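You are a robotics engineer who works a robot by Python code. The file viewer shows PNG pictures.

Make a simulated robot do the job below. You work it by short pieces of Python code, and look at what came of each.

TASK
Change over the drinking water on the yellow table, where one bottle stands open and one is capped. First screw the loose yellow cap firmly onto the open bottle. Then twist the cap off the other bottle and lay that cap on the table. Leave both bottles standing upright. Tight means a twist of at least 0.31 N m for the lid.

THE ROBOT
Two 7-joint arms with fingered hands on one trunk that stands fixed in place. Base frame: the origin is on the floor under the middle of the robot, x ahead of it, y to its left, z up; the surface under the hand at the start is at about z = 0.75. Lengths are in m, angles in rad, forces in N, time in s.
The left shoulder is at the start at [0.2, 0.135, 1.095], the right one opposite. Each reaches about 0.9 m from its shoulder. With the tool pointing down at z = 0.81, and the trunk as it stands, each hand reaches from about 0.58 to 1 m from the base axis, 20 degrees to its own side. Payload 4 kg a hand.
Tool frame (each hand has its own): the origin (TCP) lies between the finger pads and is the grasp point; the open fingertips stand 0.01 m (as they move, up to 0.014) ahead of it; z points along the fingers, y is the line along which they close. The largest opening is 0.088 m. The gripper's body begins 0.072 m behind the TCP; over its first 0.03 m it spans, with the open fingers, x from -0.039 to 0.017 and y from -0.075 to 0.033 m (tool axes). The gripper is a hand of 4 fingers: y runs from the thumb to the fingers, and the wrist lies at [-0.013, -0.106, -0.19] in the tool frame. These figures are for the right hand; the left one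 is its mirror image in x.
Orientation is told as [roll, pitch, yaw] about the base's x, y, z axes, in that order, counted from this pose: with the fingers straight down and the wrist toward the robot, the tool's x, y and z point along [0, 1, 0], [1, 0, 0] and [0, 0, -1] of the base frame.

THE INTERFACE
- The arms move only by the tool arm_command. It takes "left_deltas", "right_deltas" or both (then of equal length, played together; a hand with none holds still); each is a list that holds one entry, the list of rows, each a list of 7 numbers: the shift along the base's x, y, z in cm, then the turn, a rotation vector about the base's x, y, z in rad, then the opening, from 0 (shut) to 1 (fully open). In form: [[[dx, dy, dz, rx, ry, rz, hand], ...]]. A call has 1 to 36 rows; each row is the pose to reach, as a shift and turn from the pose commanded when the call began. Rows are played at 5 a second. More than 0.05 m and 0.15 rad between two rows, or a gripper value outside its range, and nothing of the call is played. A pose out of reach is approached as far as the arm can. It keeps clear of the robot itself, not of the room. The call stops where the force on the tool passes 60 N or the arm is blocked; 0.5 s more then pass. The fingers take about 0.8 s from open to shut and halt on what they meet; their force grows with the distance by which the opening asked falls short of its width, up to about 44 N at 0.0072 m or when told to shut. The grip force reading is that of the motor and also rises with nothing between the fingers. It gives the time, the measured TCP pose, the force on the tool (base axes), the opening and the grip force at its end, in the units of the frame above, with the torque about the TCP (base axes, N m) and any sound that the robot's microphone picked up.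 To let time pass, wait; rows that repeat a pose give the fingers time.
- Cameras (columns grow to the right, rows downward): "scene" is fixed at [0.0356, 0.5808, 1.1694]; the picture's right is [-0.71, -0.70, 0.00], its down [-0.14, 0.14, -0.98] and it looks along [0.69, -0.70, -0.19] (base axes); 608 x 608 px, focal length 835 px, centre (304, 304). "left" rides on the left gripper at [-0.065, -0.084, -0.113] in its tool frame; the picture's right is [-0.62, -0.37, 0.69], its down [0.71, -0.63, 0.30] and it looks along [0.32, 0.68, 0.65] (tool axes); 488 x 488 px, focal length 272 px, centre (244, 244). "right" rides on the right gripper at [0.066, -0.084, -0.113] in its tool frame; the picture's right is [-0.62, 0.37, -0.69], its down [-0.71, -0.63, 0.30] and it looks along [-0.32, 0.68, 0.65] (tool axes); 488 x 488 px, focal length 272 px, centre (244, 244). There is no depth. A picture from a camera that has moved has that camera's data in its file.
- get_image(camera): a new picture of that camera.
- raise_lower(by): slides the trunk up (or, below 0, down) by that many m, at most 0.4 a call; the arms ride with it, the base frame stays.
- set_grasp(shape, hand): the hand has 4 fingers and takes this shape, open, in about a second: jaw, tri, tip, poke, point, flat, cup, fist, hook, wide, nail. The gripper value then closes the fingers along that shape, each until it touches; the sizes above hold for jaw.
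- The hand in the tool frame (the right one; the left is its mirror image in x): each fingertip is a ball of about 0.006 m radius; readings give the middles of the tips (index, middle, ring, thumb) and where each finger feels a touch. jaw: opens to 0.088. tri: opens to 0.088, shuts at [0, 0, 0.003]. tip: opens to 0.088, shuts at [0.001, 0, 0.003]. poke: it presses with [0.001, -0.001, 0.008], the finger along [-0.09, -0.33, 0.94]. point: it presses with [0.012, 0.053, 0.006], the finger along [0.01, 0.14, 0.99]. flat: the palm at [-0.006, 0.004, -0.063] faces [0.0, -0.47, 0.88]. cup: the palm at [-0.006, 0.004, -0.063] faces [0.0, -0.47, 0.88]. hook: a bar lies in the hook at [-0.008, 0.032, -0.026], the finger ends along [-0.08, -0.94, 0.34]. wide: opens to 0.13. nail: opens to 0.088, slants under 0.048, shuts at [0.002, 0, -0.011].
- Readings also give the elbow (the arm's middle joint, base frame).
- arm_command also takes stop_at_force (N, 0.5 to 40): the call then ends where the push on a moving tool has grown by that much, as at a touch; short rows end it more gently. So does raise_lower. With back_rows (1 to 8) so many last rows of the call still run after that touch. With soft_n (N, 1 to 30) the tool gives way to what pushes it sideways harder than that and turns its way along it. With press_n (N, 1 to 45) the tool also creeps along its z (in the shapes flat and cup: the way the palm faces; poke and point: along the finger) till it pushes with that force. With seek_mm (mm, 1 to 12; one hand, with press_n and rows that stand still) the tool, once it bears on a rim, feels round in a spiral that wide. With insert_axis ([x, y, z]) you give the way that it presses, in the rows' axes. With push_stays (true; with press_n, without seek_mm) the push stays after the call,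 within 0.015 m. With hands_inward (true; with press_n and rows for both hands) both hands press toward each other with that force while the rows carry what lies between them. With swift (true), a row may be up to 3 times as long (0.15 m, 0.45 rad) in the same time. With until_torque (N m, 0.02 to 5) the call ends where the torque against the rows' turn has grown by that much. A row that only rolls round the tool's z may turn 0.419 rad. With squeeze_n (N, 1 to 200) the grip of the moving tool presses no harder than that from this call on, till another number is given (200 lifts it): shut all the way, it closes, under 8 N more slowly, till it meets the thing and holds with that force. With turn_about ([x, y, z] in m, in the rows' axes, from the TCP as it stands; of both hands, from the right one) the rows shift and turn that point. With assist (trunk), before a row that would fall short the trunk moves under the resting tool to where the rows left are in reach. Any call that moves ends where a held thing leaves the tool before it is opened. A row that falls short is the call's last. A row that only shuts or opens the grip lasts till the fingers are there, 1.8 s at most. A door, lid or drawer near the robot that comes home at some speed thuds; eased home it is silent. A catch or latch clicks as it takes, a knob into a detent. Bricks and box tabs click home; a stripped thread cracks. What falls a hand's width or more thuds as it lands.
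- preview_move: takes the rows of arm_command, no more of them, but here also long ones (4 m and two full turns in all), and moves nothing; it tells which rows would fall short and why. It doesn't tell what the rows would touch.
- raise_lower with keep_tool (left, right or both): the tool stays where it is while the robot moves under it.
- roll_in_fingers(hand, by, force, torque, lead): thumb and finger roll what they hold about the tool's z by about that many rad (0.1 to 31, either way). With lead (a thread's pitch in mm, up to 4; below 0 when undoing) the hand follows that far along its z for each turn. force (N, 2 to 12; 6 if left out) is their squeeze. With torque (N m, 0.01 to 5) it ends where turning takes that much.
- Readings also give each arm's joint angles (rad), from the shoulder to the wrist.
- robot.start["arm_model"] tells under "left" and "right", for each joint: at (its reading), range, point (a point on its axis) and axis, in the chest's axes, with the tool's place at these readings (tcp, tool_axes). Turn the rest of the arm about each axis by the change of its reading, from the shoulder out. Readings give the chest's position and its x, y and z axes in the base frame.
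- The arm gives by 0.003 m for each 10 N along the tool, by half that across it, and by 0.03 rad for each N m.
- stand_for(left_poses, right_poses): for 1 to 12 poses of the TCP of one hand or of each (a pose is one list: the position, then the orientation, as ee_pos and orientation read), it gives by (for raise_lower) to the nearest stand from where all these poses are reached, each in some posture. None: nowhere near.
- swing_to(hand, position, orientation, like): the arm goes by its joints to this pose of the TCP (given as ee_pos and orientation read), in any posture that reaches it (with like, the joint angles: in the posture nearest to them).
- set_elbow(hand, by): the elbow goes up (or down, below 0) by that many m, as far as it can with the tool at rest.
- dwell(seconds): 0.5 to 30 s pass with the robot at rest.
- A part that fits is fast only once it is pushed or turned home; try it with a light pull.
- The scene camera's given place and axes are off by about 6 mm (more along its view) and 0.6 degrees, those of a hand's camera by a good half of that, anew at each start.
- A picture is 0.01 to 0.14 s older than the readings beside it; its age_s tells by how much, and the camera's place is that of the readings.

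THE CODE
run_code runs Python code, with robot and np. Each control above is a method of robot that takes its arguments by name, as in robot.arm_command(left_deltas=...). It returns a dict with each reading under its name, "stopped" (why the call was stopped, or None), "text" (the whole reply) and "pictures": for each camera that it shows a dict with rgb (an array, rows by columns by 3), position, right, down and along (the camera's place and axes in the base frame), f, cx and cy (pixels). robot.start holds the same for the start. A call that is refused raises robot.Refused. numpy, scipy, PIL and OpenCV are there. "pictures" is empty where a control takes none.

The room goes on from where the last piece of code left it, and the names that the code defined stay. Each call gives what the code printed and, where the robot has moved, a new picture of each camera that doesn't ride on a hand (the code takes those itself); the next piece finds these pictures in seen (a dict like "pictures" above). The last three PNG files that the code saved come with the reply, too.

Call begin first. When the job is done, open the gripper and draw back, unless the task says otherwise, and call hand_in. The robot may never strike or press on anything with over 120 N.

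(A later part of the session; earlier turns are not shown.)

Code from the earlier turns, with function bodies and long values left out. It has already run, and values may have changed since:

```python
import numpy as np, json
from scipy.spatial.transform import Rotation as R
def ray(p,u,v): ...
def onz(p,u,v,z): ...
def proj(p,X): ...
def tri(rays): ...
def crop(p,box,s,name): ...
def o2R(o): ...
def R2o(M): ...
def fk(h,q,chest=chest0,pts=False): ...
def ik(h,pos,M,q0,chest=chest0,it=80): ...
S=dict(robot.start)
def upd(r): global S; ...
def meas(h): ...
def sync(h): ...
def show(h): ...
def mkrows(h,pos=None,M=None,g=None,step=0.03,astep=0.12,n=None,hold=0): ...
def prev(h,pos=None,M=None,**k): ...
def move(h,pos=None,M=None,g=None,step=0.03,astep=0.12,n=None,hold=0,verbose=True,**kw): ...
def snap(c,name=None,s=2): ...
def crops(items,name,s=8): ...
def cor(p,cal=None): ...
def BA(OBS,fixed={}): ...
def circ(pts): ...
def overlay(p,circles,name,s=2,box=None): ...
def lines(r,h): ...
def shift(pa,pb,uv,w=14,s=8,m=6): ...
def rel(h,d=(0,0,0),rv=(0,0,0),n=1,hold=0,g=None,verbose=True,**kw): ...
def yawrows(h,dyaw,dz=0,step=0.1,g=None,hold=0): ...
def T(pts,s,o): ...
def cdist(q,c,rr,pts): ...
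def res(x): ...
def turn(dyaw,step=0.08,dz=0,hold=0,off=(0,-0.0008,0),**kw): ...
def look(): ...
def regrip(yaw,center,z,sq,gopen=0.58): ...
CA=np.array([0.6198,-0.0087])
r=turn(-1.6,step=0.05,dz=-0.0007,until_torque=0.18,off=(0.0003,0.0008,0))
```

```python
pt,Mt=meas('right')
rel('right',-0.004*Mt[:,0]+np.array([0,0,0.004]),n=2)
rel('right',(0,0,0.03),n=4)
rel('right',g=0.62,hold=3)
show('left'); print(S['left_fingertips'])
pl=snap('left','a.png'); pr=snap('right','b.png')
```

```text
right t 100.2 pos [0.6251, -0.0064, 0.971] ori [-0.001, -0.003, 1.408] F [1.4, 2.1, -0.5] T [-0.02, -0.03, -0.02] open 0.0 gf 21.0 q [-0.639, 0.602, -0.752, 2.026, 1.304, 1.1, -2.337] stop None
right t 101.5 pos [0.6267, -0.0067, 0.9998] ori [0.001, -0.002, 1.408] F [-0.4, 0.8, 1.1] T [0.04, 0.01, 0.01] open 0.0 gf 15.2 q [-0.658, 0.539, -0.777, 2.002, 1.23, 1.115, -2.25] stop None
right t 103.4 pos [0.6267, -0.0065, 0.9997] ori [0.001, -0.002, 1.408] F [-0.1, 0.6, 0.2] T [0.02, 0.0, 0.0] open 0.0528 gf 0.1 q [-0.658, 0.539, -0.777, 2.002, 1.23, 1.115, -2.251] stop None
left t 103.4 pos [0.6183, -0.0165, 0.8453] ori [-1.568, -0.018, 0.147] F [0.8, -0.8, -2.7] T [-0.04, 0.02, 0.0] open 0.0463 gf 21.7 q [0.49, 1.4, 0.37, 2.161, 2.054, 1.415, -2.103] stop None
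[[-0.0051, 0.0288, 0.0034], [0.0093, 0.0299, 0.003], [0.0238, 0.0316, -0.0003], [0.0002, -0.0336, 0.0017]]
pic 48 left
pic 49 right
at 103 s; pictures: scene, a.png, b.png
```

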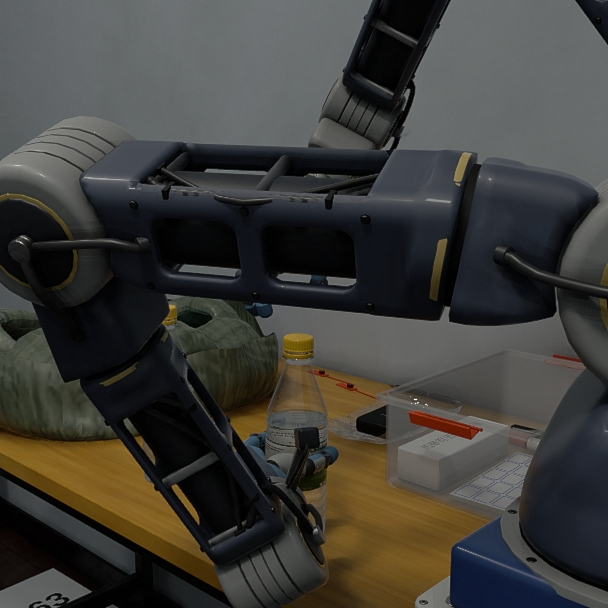

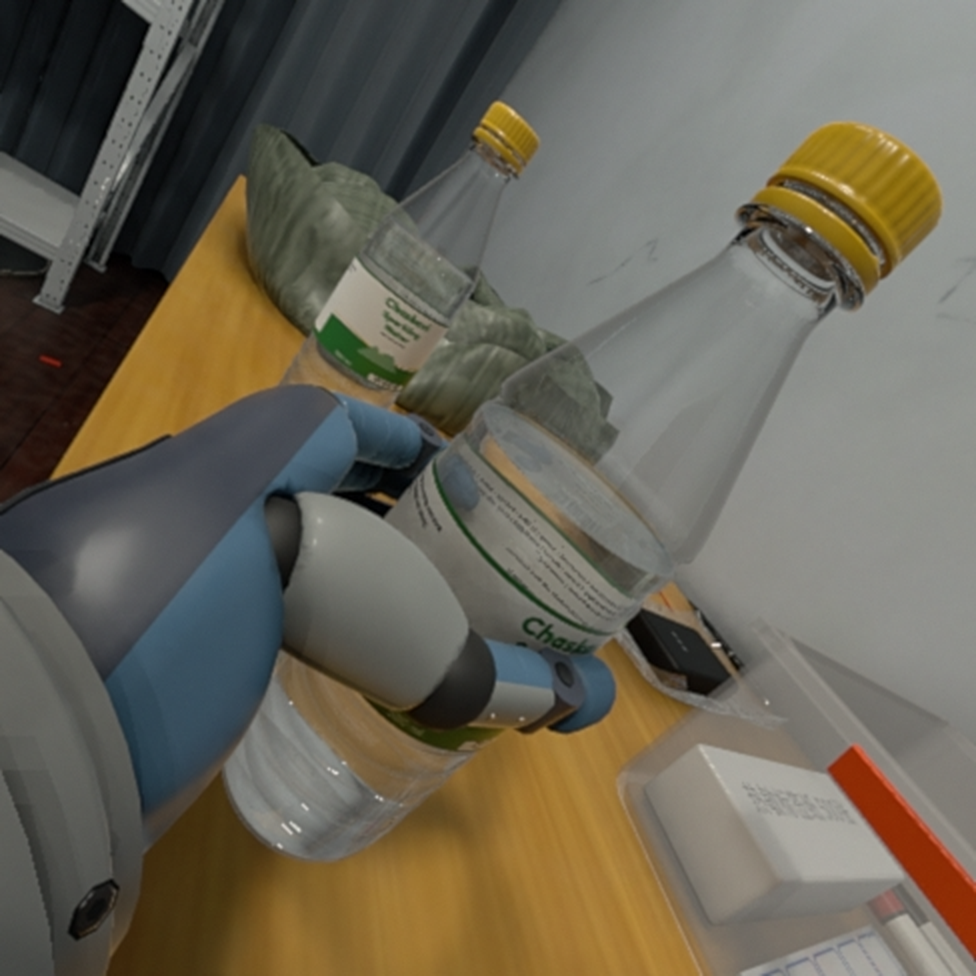

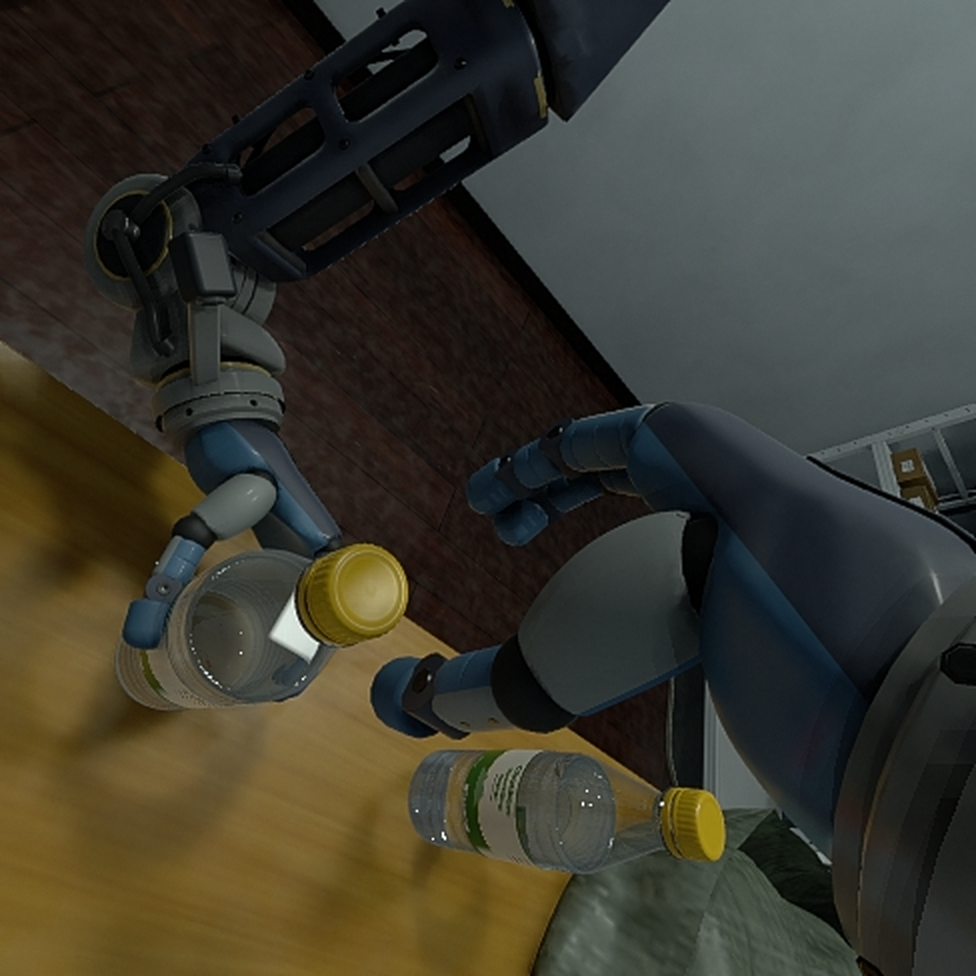

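```python
rel('left',g=0.0,hold=3,squeeze_n=8)
rel('left',g=0.0,hold=3,squeeze_n=2)
rel('left',g=0.72,hold=3)
rel('left',g=0.92,hold=3)
upd(robot.dwell(seconds=1.5))
pr=snap('right'); pl=snap('left','c.png'); ps=snap('scene')
crops([(ps,(295,345),25),(pr,(185,295),35)],'b.png',s=10)
```

```text
left t 104.7 pos [0.6185, -0.0163, 0.8456] ori [-1.567, -0.016, 0.147] F [0.1, 0.0, -1.4] T [0.04, 0.02, 0.02] open 0.0505 gf 8.2 q [0.49, 1.398, 0.37, 2.161, 2.054, 1.414, -2.103] stop None
left t 106.0 pos [0.6186, -0.0163, 0.8456] ori [-1.567, -0.018, 0.147] F [-0.5, -0.3, -1.2] T [0.02, 0.01, -0.02] open 0.0519 gf 1.8 q [0.49, 1.398, 0.37, 2.161, 2.054, 1.414, -2.103] stop None
left t 107.6 pos [0.6185, -0.0168, 0.8461] ori [-1.567, -0.018, 0.147] F [-1.1, 0.1, 0.0] T [-0.03, 0.0, -0.01] open 0.0624 gf 0.0 q [0.49, 1.398, 0.37, 2.162, 2.056, 1.414, -2.105] stop None
left t 108.8 pos [0.6185, -0.0168, 0.8461] ori [-1.567, -0.018, 0.147] F [-1.0, -0.3, -0.4] T [-0.01, 0.01, -0.01] open 0.0801 gf 0.1 q [0.49, 1.398, 0.37, 2.162, 2.056, 1.414, -2.105] stop None
pic 50 right
pic 51 left
pic 52 scene
crop origin 270 320 scale 10
crop origin 150 260 scale 10
at 110 s; pictures: scene, c.png, b.png
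```

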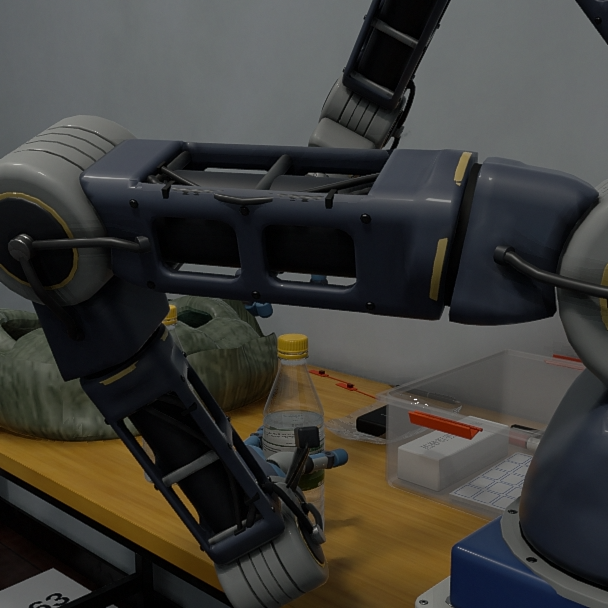

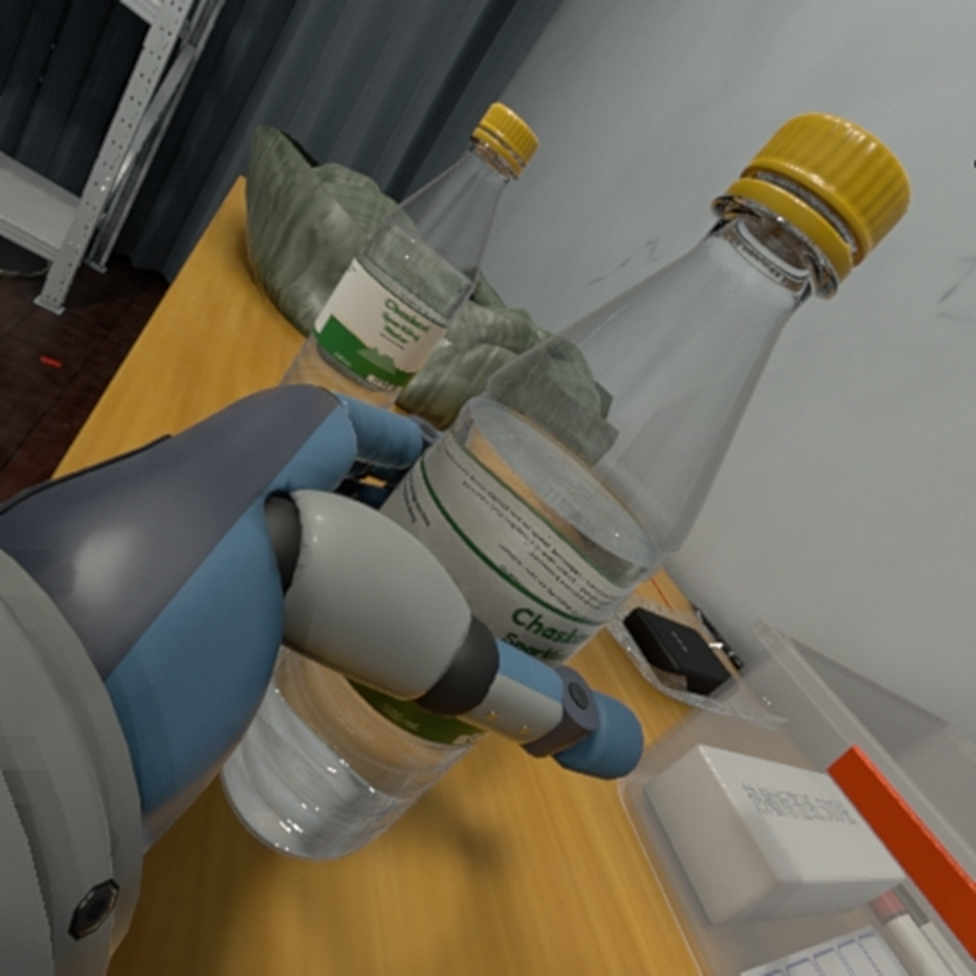

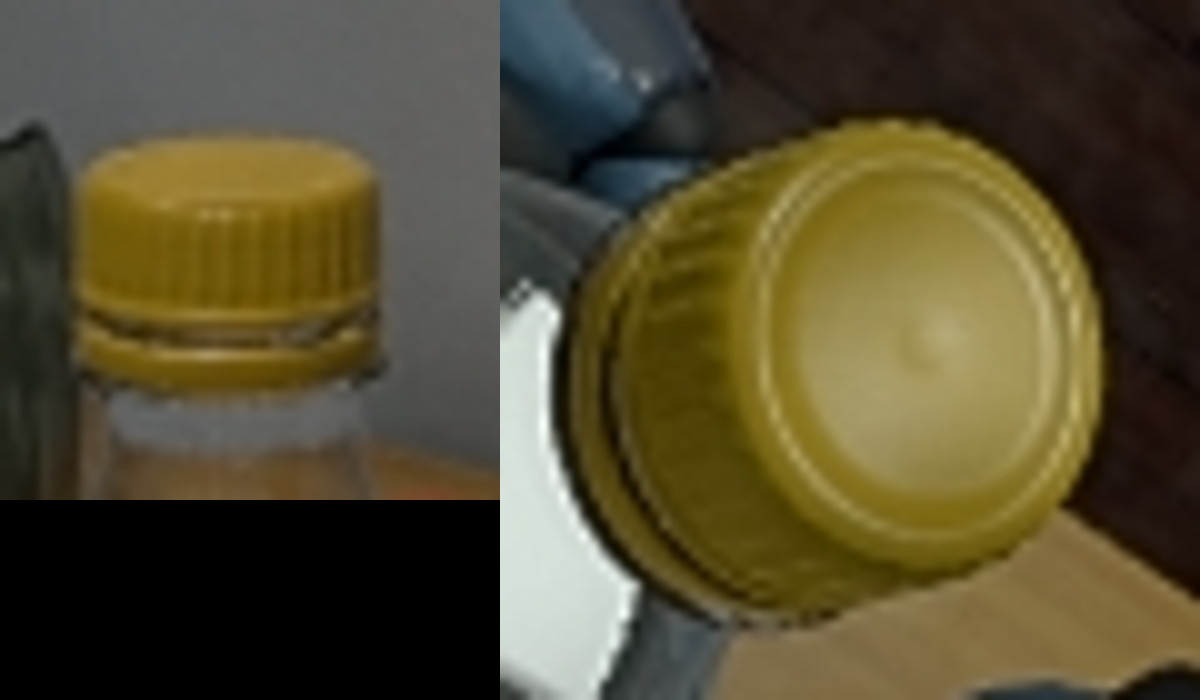

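```python
X,e=tri([ray(cor(pr),192.2,294.5),ray(cor(ps),292.6,337.0)]); print(X,e)
print(onz(cor(pr),192.2,294.5,0.9665))
CA=X[:2].copy()
sync('left')
ML=o2R([-np.pi/2,0,0.15])
gA=np.array([CA[0],CA[1],0.861])+0.003*ML[:,2]
move('left',gA,ML,step=0.005,hold=2,stop_at_force=2.5)
rel('left',g=0.82,hold=2)
r=rel('left',g=0.0,squeeze_n=4,hold=6); lines(r,'left')
pr2=snap('right'); ps2=snap('scene')
print('scene shift',shift(ps,ps2,(293,346),w=16),'right shift',shift(pr,pr2,(183,297),w=30))
```

```text
[ 0.6206 -0.0064  0.9671] [np.float64(0.00010313810494265404), np.float64(0.0001031381049425825)]
[ 0.6208 -0.0061  0.9665]
left t 111.7 pos [0.622, -0.0095, 0.8623] ori [-1.569, 0.002, 0.147] F [-0.1, 0.4, -0.5] T [-0.02, 0.04, 0.01] open 0.0801 gf 0.1 q [0.508, 1.346, 0.374, 2.194, 2.059, 1.396, -2.065] stop None
left t 113.2 pos [0.6219, -0.0096, 0.8621] ori [-1.569, 0.002, 0.147] F [0.2, 0.2, 0.0] T [-0.01, 0.01, 0.03] open 0.0751 gf 0.0 q [0.508, 1.346, 0.374, 2.194, 2.059, 1.396, -2.065] stop None
left t 115.7 pos [0.622, -0.0099, 0.8622] ori [-1.569, 0.002, 0.147] F [0.9, -0.5, -1.2] T [-0.02, 0.0, 0.02] open 0.0601 gf 3.8 q [0.506, 1.346, 0.375, 2.194, 2.061, 1.396, -2.066] stop None
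['left_ee_pos: [0.622, -0.0099, 0.8622]', 'left_orientation: [-1.569, 0.002, 0.147]', 'left_contact_force: [0.9, -0.5, -1.2]', 'left_mean force: [0.49, -0.24, 0.12]', 'left_torque: [-0.02, 0.0, 0.02]', 'left_opening: 0.0601', 'left_grasp_force: 3.8', 'left_shape: jaw', 'left_fingertips: [[-0.0046, 0.0325, 0.004], [0.0093, 0.0316, 0.0039], [0.0226, 0.0342, -0.0003], [-0.0001, -0.039, 0.0036]]', 'left_touch: [[-0.0046, 0.0277, -0.0006], [0.0088, 0.0266, 0.0019], -, [-0.0001, -0.036, -0.0091]]', 'left_joint angles: [0.506, 1.346, 0.375, 2.194, 2.061, 1.396, -2.066]', 'left_elbow: [0.5207, 0.2972, 1.1388]', "left joints allow a turn about the tool's z of: [1.396, -1.222]", 'trunk travel left (down, up): [-0.549, 0.221]']
pic 53 right
pic 54 scene
scene shift (array([0.125, 0.25 ]), 0.9961801171302795) right shift (array([-0.75, -1.75]), 0.9788626432418823)
at 116 s; pictures: scene
```

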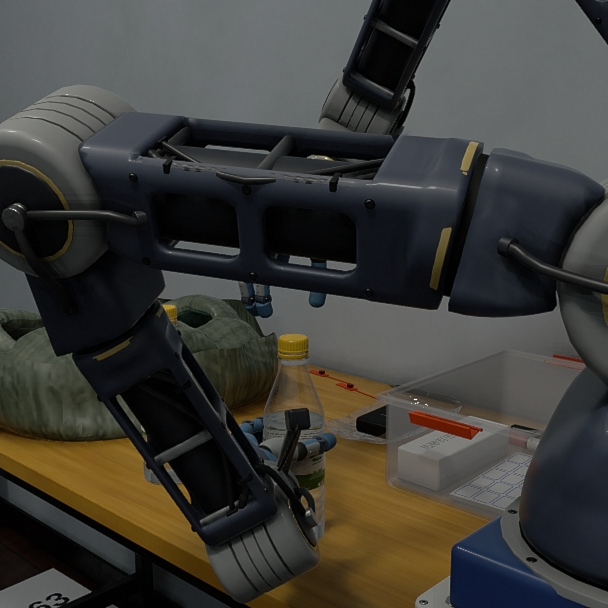

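```python
r=rel('left',g=0.0,squeeze_n=14,hold=4)
r=rel('left',g=0.0,squeeze_n=26,hold=5); lines(r,'left')
r=rel('left',(0,0,-0.0012),n=2,hold=4); lines(r,'left')
pr2=snap('right'); ps2=snap('scene'); pl=snap('left','c.png')
s1,_=shift(ps,ps2,(293,346),w=16); s2,_=shift(pr,pr2,(183,297),w=30,m=10); print(s1,s2)
X2,e=tri([ray(cor(pr2),192.2+s2[0],294.5+s2[1]),ray(cor(ps2),292.6+s1[0],337.0+s1[1])]); print(X2,e,onz(cor(pr2),192.2+s2[0],294.5+s2[1],X[2]))
```

```text
left t 116.8 pos [0.622, -0.0099, 0.8622] ori [-1.569, 0.001, 0.147] F [-0.9, -1.5, 0.6] T [0.01, -0.09, 0.03] open 0.0578 gf 14.2 q [0.506, 1.346, 0.375, 2.194, 2.059, 1.396, -2.066] stop None
left t 118.1 pos [0.622, -0.0099, 0.8622] ori [-1.569, 0.001, 0.147] F [0.5, -0.6, -0.1] T [-0.01, -0.04, 0.0] open 0.0522 gf 25.9 q [0.506, 1.346, 0.374, 2.194, 2.059, 1.396, -2.066] stop None
['left_ee_pos: [0.622, -0.0099, 0.8622]', 'left_orientation: [-1.569, 0.001, 0.147]', 'left_contact_force: [0.5, -0.6, -0.1]', 'left_mean force: [0.19, -1.09, 0.21]', 'left_torque: [-0.01, -0.04, 0.0]', 'left_opening: 0.0522', 'left_grasp_force: 25.9', 'left_shape: jaw', 'left_fingertips: [[-0.0051, 0.0296, 0.0033], [0.0093, 0.0309, 0.0026], [0.0228, 0.0324, -0.0001], [-0.0001, -0.0349, 0.0032]]', 'left_touch: [[-0.0052, 0.028, -0.0006], [0.0093, 0.0275, 0.0025], [0.0229, 0.0293, -0.0017], [0.0001, -0.0333, -0.005]]', 'left_joint angles: [0.506, 1.346, 0.374, 2.194, 2.059, 1.396, -2.066]', 'left_elbow: [0.5207, 0.2972, 1.1388]', "left joints allow a turn about the tool's z of: [1.396, -1.222]", 'trunk travel left (down, up): [-0.549, 0.221]']
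left t 119.4 pos [0.6222, -0.0096, 0.862] ori [-1.569, 0.001, 0.147] F [-0.1, -0.7, 2.4] T [0.05, 0.02, -0.01] open 0.0526 gf 25.7 q [0.508, 1.347, 0.374, 2.192, 2.058, 1.396, -2.065] stop None
['left_ee_pos: [0.6222, -0.0096, 0.862]', 'left_orientation: [-1.569, 0.001, 0.147]', 'left_contact_force: [-0.1, -0.7, 2.4]', 'left_mean force: [-0.14, -1.49, 2.75]', 'left_torque: [0.05, 0.02, -0.01]', 'left_opening: 0.0526', 'left_grasp_force: 25.7', 'left_shape: jaw', 'left_fingertips: [[-0.0051, 0.0296, 0.0033], [0.0102, 0.0297, 0.0027], [0.0228, 0.0324, -0.0001], [-0.0001, -0.0349, 0.0032]]', 'left_touch: [[-0.0052, 0.0278, 0.0001], [0.0086, 0.027, 0.0019], [0.0226, 0.0294, -0.0015], [0.0001, -0.0345, -0.006]]', 'left_joint angles: [0.508, 1.347, 0.374, 2.192, 2.058, 1.396, -2.065]', 'left_elbow: [0.5203, 0.2974, 1.1443]', "left joints allow a turn about the tool's z of: [1.396, -1.222]", 'trunk travel left (down, up): [-0.549, 0.221]']
pic 55 right
pic 56 scene
pic 57 left
[-2.875  0.375] [ 2.875 -4.625]
[ 0.621  -0.0026  0.9674] [np.float64(7.964523305930184e-05), np.float64(7.964523305959884e-05)] [ 0.621  -0.0026  0.9671]
at 119 s; pictures: scene, c.png
```

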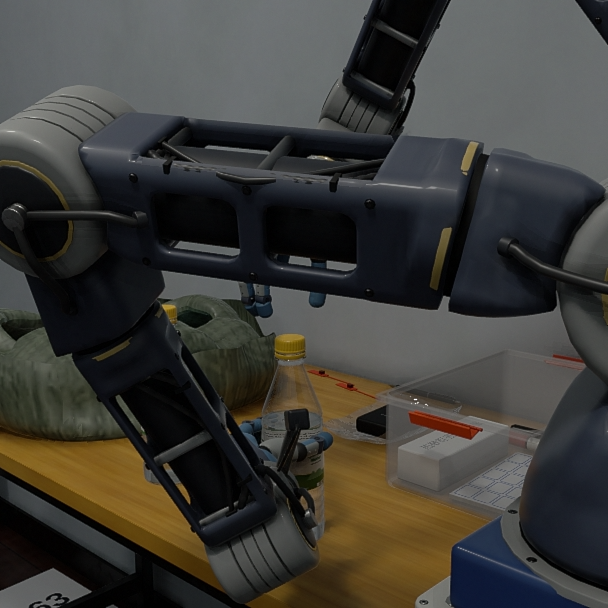

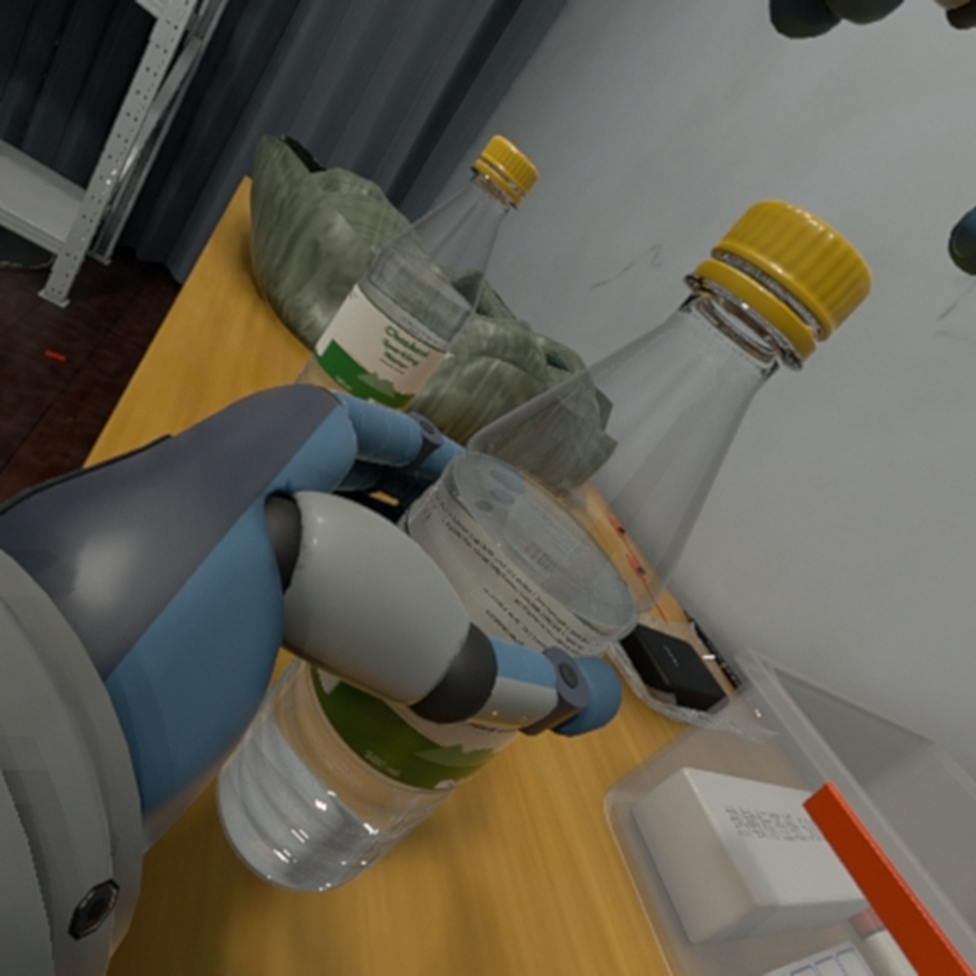

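```python
r=rel('left',(0.0,-0.0017,-0.002),n=3,hold=4); lines(r,'left')
pr2=snap('right'); ps2=snap('scene')
s1,_=shift(ps,ps2,(293,346),w=16); s2,_=shift(pr,pr2,(183,297),w=30,m=10); print(s1,s2)
X2,e=tri([ray(cor(pr2),192.2+s2[0],294.5+s2[1]),ray(cor(ps2),292.6+s1[0],337.0+s1[1])]); print(X2,e,onz(cor(pr2),192.2+s2[0],294.5+s2[1],X[2]))
```

```text
left t 120.9 pos [0.6239, -0.0112, 0.8605] ori [-1.572, -0.002, 0.147] F [-2.0, -0.8, 9.8] T [0.08, -0.06, 0.0] open 0.0528 gf 26.0 q [0.503, 1.354, 0.375, 2.185, 2.059, 1.4, -2.068] stop None
['left_ee_pos: [0.6239, -0.0112, 0.8605]', 'left_orientation: [-1.572, -0.002, 0.147]', 'left_contact_force: [-2.0, -0.8, 9.8]', 'left_mean force: [-1.5, -0.46, 8.97]', 'left_torque: [0.08, -0.06, 0.0]', 'left_opening: 0.0528', 'left_grasp_force: 26.0', 'left_shape: jaw', 'left_fingertips: [[-0.0056, 0.0306, 0.0027], [0.0102, 0.0297, 0.0027], [0.0228, 0.0324, -0.0001], [-0.0007, -0.0369, 0.0031]]', 'left_touch: [[-0.0052, 0.028, -0.0002], [0.0082, 0.027, 0.0026], [0.0234, 0.0282, -0.0015], [-0.0017, -0.0343, -0.0063]]', 'left_joint angles: [0.503, 1.354, 0.375, 2.185, 2.059, 1.4, -2.068]', 'left_elbow: [0.5217, 0.2933, 1.1372]', "left joints allow a turn about the tool's z of: [1.396, -1.222]", 'trunk travel left (down, up): [-0.549, 0.221]']
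pic 58 right
pic 59 scene
[-0.5  0. ] [ 0.75  -0.375]
[ 0.6209 -0.006   0.9672] [np.float64(0.00010407188290426757), np.float64(0.00010407188290434168)] [ 0.6208 -0.0061  0.9671]
at 121 s; pictures: scene
```

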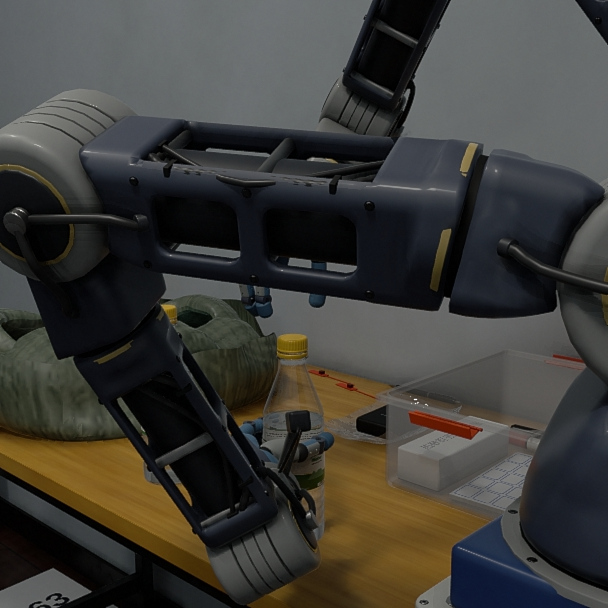

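```python
CA=np.array([0.6208,-0.0061])
def goto(h,tgt,M,tol=0.0008,**k):
    sync(h); move(h,tgt,M,hold=2,verbose=False,**k)
    if S['stopped']: show(h); return
    for i in range(3):
        pt,Mt=meas(h); e=np.array(tgt)-pt
        if np.linalg.norm(e)<tol: break
        rel(h,e*0.7,R.from_matrix(M@Mt.T).as_rotvec()*0.5,hold=3,verbose=False)
    sync(h); show(h)
MR=o2R([0,0,1.7]); offc=np.array([-0.0005,-0.0005,0])
goto('right',np.r_[CA,0.985]-MR@offc,MR,astep=0.08,step=0.01,tol=0.002)
goto('right',np.r_[CA,0.9648]-MR@offc,MR,step=0.005,stop_at_force=3)
pr=snap('right'); pt,Mt=pr['tcp']
overlay(pr,[(np.r_[CA,0.9665],0.0150),(np.r_[CA,0.9665],0.0003),(np.r_[CA,0.9545],0.0157)],'a.png',s=9,box=(180,240,280,340))
print(Mt.T@(np.r_[CA,0.9671]-pt))
```

```text
right t 123.1 pos [0.6201, -0.0056, 0.9868] ori [0.004, -0.001, 1.699] F [-0.3, 0.1, -0.3] T [0.02, 0.01, 0.0] open 0.0528 gf 0.1 q [-0.606, 0.618, -0.728, 1.916, 1.126, 1.253, -2.426] stop None
right t 125.6 pos [0.6203, -0.0053, 0.9644] ori [-0.002, -0.001, 1.704] F [-0.1, 0.6, 1.2] T [-0.02, 0.01, 0.01] open 0.0528 gf 0.1 q [-0.585, 0.654, -0.698, 1.93, 1.161, 1.223, -2.478] stop None
pic 60 right
[-0.0004 -0.0009 -0.0027]
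at 126 s; pictures: scene, a.png
```

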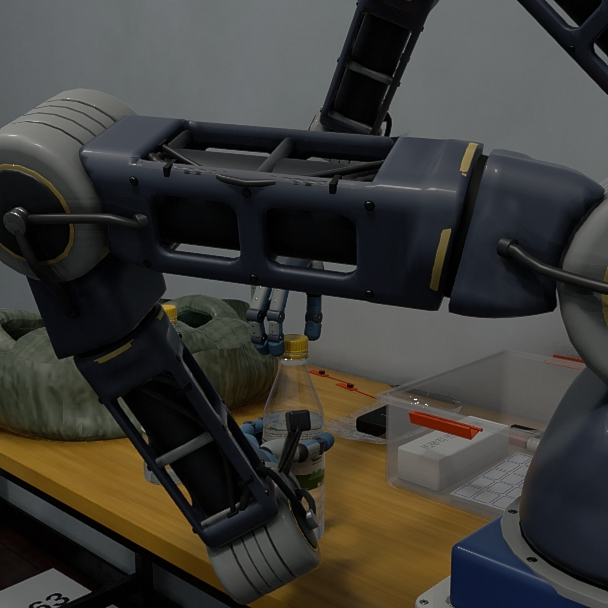

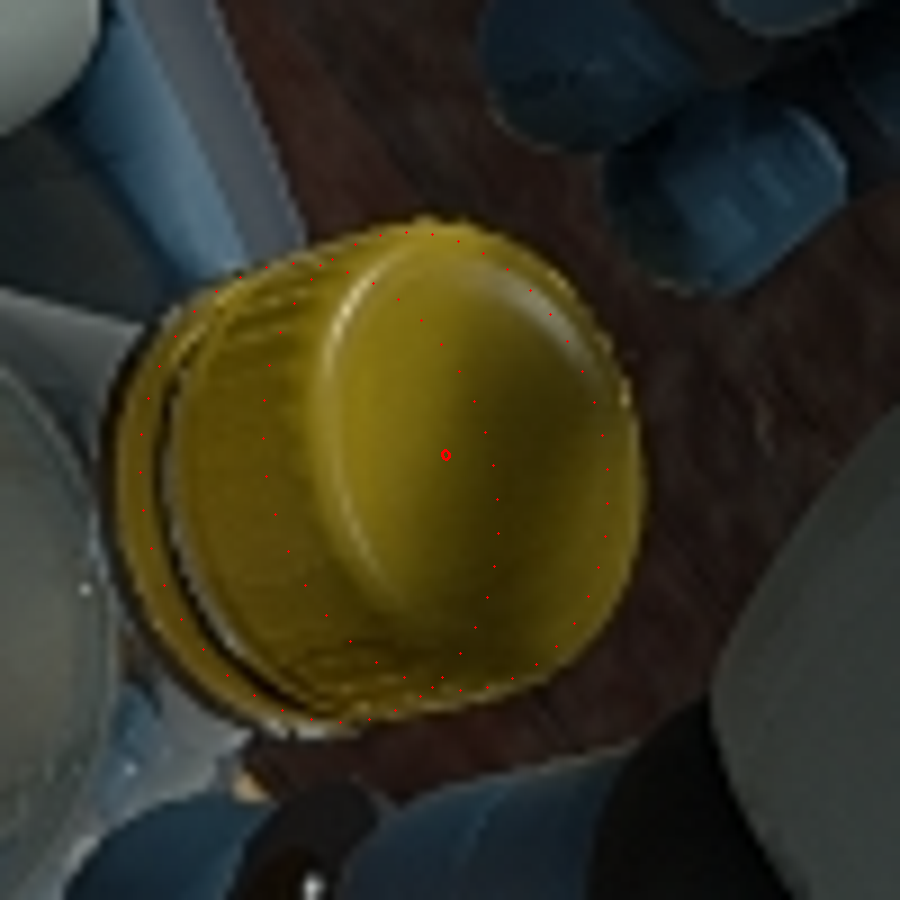

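```python
r=rel('right',g=0.0,hold=5,squeeze_n=17); lines(r,'right'); print('   left F',S['left_contact_force'],'T',S['left_torque'])
def ok():
    F=np.array(S['right_contact_force']); return np.linalg.norm(F[:2])<5 and S['right_opening']>0.018 and not S['stopped']
for i in range(3):
    if not ok(): break
    r=turn(-0.5,step=0.05,dz=-0.00024,until_torque=0.15,off=(0,0.0003,0),hold=2)
def look():
    pr=snap('right'); pl=snap('left'); ps=snap('scene')
    crops([(pl,(395,145),60),],'a.png',s=6)
    crops([(ps,(295,340),35),(pr,(218,295),50)],'b.png',s=7)
    return pr,pl,ps
pr,pl,ps=look()
```

```text
right t 128.0 pos [0.6202, -0.0051, 0.9641] ori [-0.002, -0.001, 1.704] F [-0.9, -0.3, -0.6] T [0.04, 0.02, 0.01] open 0.023 gf 11.6 q [-0.585, 0.654, -0.696, 1.93, 1.162, 1.223, -2.478] stop None
['right_ee_pos: [0.6202, -0.0051, 0.9641]', 'right_orientation: [-0.002, -0.001, 1.704]', 'right_contact_force: [-0.9, -0.3, -0.6]', 'right_mean force: [-0.26, 0.54, -0.08]', 'right_torque: [0.04, 0.02, 0.01]', 'right_opening: 0.023', 'right_grasp_force: 11.6', 'right_shape: tri', 'right_fingertips: [[0.0085, 0.0177, 0.0038], [-0.0074, 0.0167, 0.0026], [-0.0211, -0.006, -0.0523], [0.0001, -0.0204, 0.0022]]', 'right_touch: [[0.0058, 0.0148, 0.0042], [-0.006, 0.014, 0.002], -, [-0.0004, -0.0155, 0.0019]]', 'right_joint angles: [-0.585, 0.654, -0.696, 1.93, 1.162, 1.223, -2.478]', 'right_elbow: [0.4121, -0.0229, 1.3659]', "right joints allow a turn about the tool's z of: [6.283, -2.618]"]
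   left F [-0.9, -1.4, 7.9] T [0.01, 0.04, -0.03]
right t 130.8 pos [0.6197, -0.0053, 0.9644] ori [-0.005, -0.001, 1.385] F [1.0, 0.7, 0.4] T [0.03, 0.0, 0.13] open 0.0212 gf 17.0 q [-0.635, 0.597, -0.735, 2.058, 1.332, 1.065, -2.353] stop stopped in row 8 (right hand): the torque grew by the amount asked; the commanded pose is now the measured one
   left F [-1.0, 0.9, 3.3] T [0.01, 0.12, -0.14] | tips [[0.008, 0.0173, 0.0046], [-0.008, 0.0163, 0.0032], [-0.0203, -0.0036, -0.0549], [-0.0012, -0.0185, 0.0023]]
   ["right joints allow a turn about the tool's z of: [6.283, -2.967]", 'stopped in row 8 (right hand): the torque grew by the amount asked; the commanded pose is now the measured one']
pic 61 right
pic 62 left
pic 63 scene
crop origin 335 85 scale 6
crop origin 260 305 scale 7
crop origin 168 245 scale 7
at 131 s; pictures: scene, a.png, b.png
```

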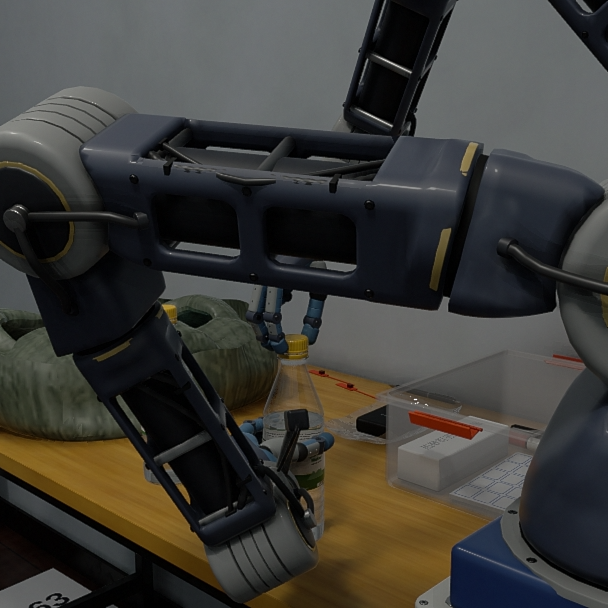

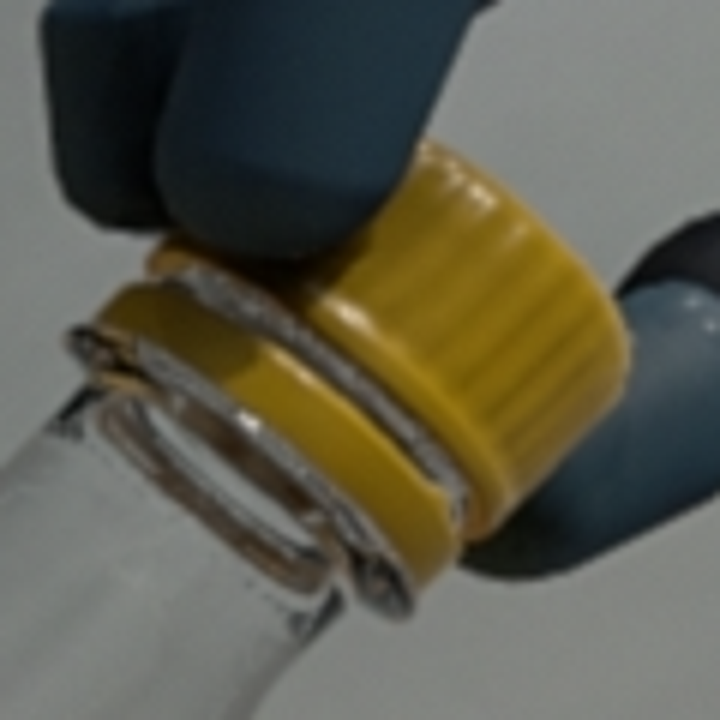

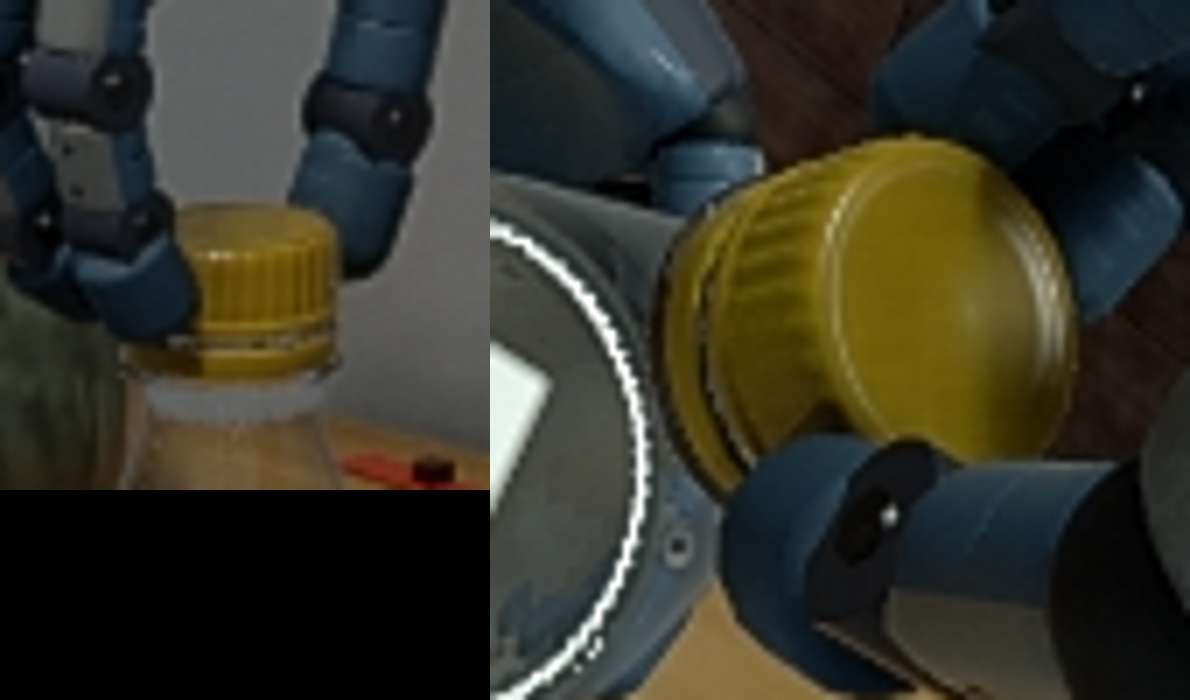

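```python
def stat():
    print('yaw %.3f pos'%S['right_orientation'][2],S['right_ee_pos'],'F',S['right_contact_force'],'Tz',S['right_torque'][2],'| LTz',S['left_torque'][2],'LF',S['left_contact_force'],'op',S['right_opening'],'gf',S['right_grasp_force'],'tips',np.array(S['right_fingertips'])[[0,1,3]].round(4).tolist(),S['stopped'],[l for l in S['text'].split('\n') if 'sound' in l.lower() or 'heard' in l.lower()])
def step(dy,hold=2,**kw):
    upd(robot.arm_command(right_deltas=[yawrows('right',dy,step=0.03,hold=hold)],**kw)); sync('right'); stat()
rel('right',g=0.0,hold=3,squeeze_n=22,verbose=False); stat()
for i in range(6):
    if not ok() or S['right_torque'][2]>0.42: break
    step(-0.06)
pr,pl,ps=look()
```

```text
yaw 1.385 pos [0.6197, -0.0053, 0.9643] F [0.4, 0.6, -0.6] Tz 0.18 | LTz -0.15 LF [-0.1, 0.9, 3.3] op 0.021 gf 22.1 tips [[0.0071, 0.0168, 0.004], [-0.008, 0.0167, 0.0023], [-0.0012, -0.0185, 0.0023]] None []
yaw 1.322 pos [0.6209, -0.0054, 0.9639] F [0.1, -0.9, 0.4] Tz 0.16 | LTz -0.21 LF [0.2, 0.7, 3.0] op 0.0212 gf 21.7 tips [[0.0069, 0.0172, 0.0022], [-0.008, 0.0167, 0.0023], [-0.0012, -0.0185, 0.0023]] None []
yaw 1.270 pos [0.6207, -0.0059, 0.9639] F [0.4, 0.1, 0.5] Tz 0.21 | LTz -0.25 LF [0.5, 0.5, 3.0] op 0.0208 gf 22.3 tips [[0.0062, 0.017, 0.004], [-0.008, 0.0167, 0.0023], [-0.0012, -0.0185, 0.0023]] None []
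yaw 1.207 pos [0.6198, -0.0066, 0.9646] F [1.1, -0.1, 0.7] Tz 0.23 | LTz -0.23 LF [0.7, 0.3, 3.1] op 0.0208 gf 21.6 tips [[0.0062, 0.017, 0.004], [-0.008, 0.0167, 0.0023], [-0.0012, -0.0185, 0.0023]] None []
yaw 1.149 pos [0.6194, -0.0063, 0.9646] F [1.4, -0.3, 0.5] Tz 0.23 | LTz -0.31 LF [-1.4, 0.0, 2.4] op 0.0211 gf 21.8 tips [[0.0062, 0.017, 0.004], [-0.008, 0.0167, 0.0023], [-0.0012, -0.0185, 0.0023]] None []
yaw 1.087 pos [0.6193, -0.0066, 0.9645] F [0.7, -0.6, -0.6] Tz 0.26 | LTz -0.28 LF [-1.2, -0.1, 3.6] op 0.0211 gf 22.3 tips [[0.0062, 0.017, 0.004], [-0.008, 0.0167, 0.0023], [-0.0012, -0.0185, 0.0023]] None []
yaw 1.028 pos [0.6193, -0.0066, 0.9645] F [1.7, 0.2, 0.2] Tz 0.31 | LTz -0.27 LF [-0.3, -0.5, 3.2] op 0.0208 gf 22.4 tips [[0.0062, 0.017, 0.004], [-0.008, 0.0167, 0.0023], [-0.0012, -0.0185, 0.0023]] None []
pic 64 right
pic 65 left
pic 66 scene
crop origin 335 85 scale 6
crop origin 260 305 scale 7
crop origin 168 245 scale 7
at 137 s; pictures: scene, a.png, b.png
```

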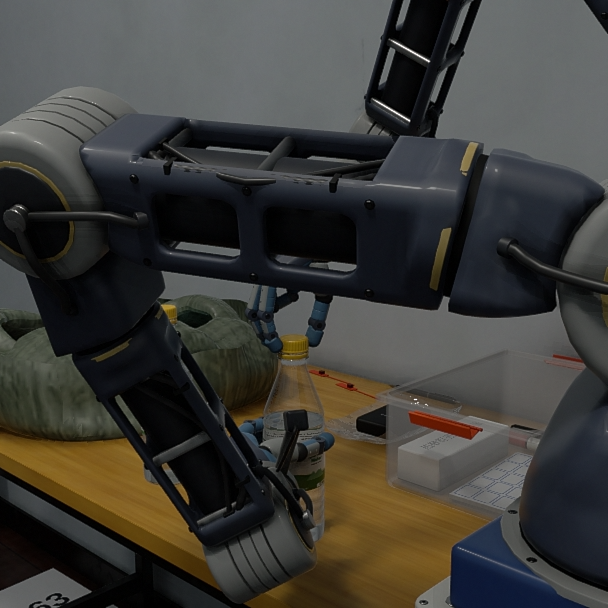

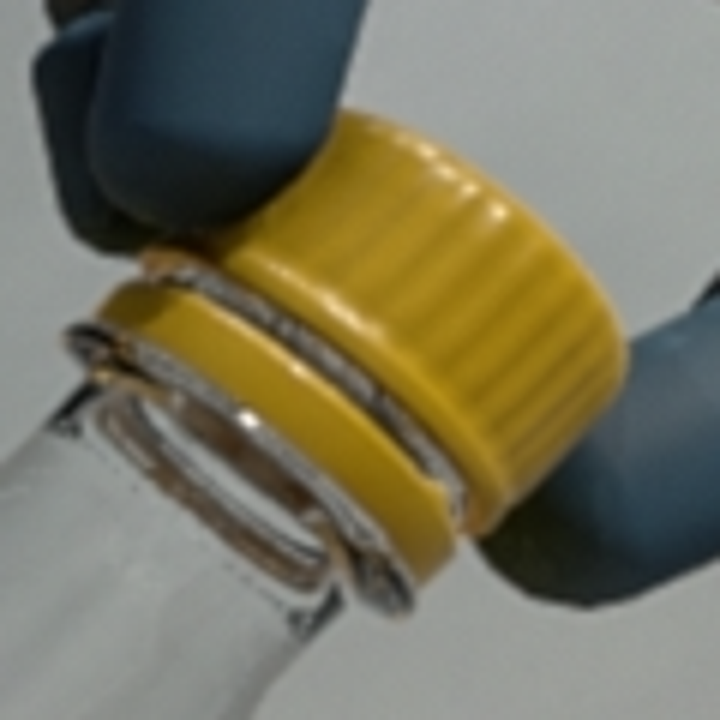

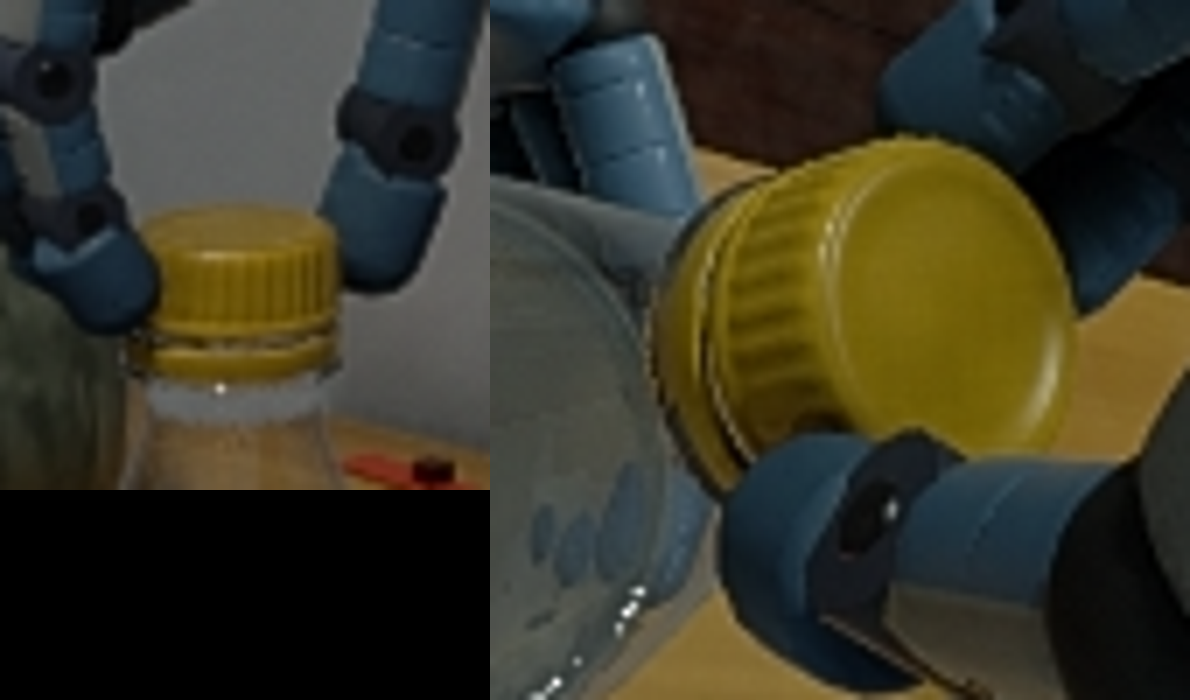

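```python
rel('right',g=0.0,hold=2,squeeze_n=24,verbose=False); stat()
for i in range(9):
    tq=(S['right_torque'][2]-S['left_torque'][2])/2
    if not ok() or tq>0.43: break
    step(-0.06)
Ts=[]
for i in range(4):
    upd(robot.dwell(seconds=0.5)); Ts.append((S['right_torque'][2],S['left_torque'][2]))
print(Ts,np.mean(Ts,0))
pr,pl,ps=look()
pl=snap('left','c.png')
```

```text
yaw 1.029 pos [0.6193, -0.0068, 0.9644] F [0.3, 0.0, 0.4] Tz 0.34 | LTz -0.35 LF [-0.1, -0.8, 2.9] op 0.0208 gf 24.2 tips [[0.0062, 0.017, 0.004], [-0.0093, 0.0149, 0.0029], [-0.0012, -0.0185, 0.0023]] None []
yaw 0.971 pos [0.6199, -0.0066, 0.9645] F [-0.9, -0.5, -0.1] Tz 0.31 | LTz -0.3 LF [0.4, -0.8, 3.4] op 0.0207 gf 24.7 tips [[0.0071, 0.0164, 0.0028], [-0.008, 0.0169, 0.0037], [0.0017, -0.02, 0.0022]] None []
yaw 0.908 pos [0.6197, -0.0061, 0.9644] F [-1.4, 0.3, -0.5] Tz 0.32 | LTz -0.32 LF [2.1, 0.5, 3.0] op 0.0213 gf 23.9 tips [[0.0071, 0.0164, 0.0028], [-0.009, 0.0155, 0.0025], [-0.0005, -0.0189, 0.0019]] None []
yaw 0.852 pos [0.6184, -0.0053, 0.9632] F [-2.1, 0.4, -0.3] Tz 0.37 | LTz -0.37 LF [2.2, -0.3, 3.0] op 0.0212 gf 24.1 tips [[0.0071, 0.0164, 0.0028], [-0.0081, 0.0175, 0.0032], [-0.0006, -0.0189, 0.0022]] None []
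yaw 0.795 pos [0.6187, -0.0055, 0.9633] F [-1.8, 0.3, 0.6] Tz 0.37 | LTz -0.39 LF [2.2, -0.9, 2.3] op 0.0205 gf 23.8 tips [[0.0074, 0.0161, 0.0033], [-0.0081, 0.0175, 0.0032], [-0.0022, -0.0189, 0.0026]] None []
yaw 0.730 pos [0.6201, -0.0053, 0.9638] F [-2.3, 0.2, 0.6] Tz 0.45 | LTz -0.44 LF [3.7, -1.1, 2.7] op 0.0202 gf 23.7 tips [[0.0074, 0.0161, 0.0033], [-0.0081, 0.0175, 0.0032], [-0.004, -0.0185, 0.0016]] None []
[(0.45, -0.48), (0.4, -0.45), (0.44, -0.51), (0.51, -0.5)] [ 0.45  -0.485]
pic 67 right
pic 68 left
pic 69 scene
crop origin 335 85 scale 6
crop origin 260 305 scale 7
crop origin 168 245 scale 7
pic 70 left
at 144 s; pictures: scene, a.png, b.png, c.png
```

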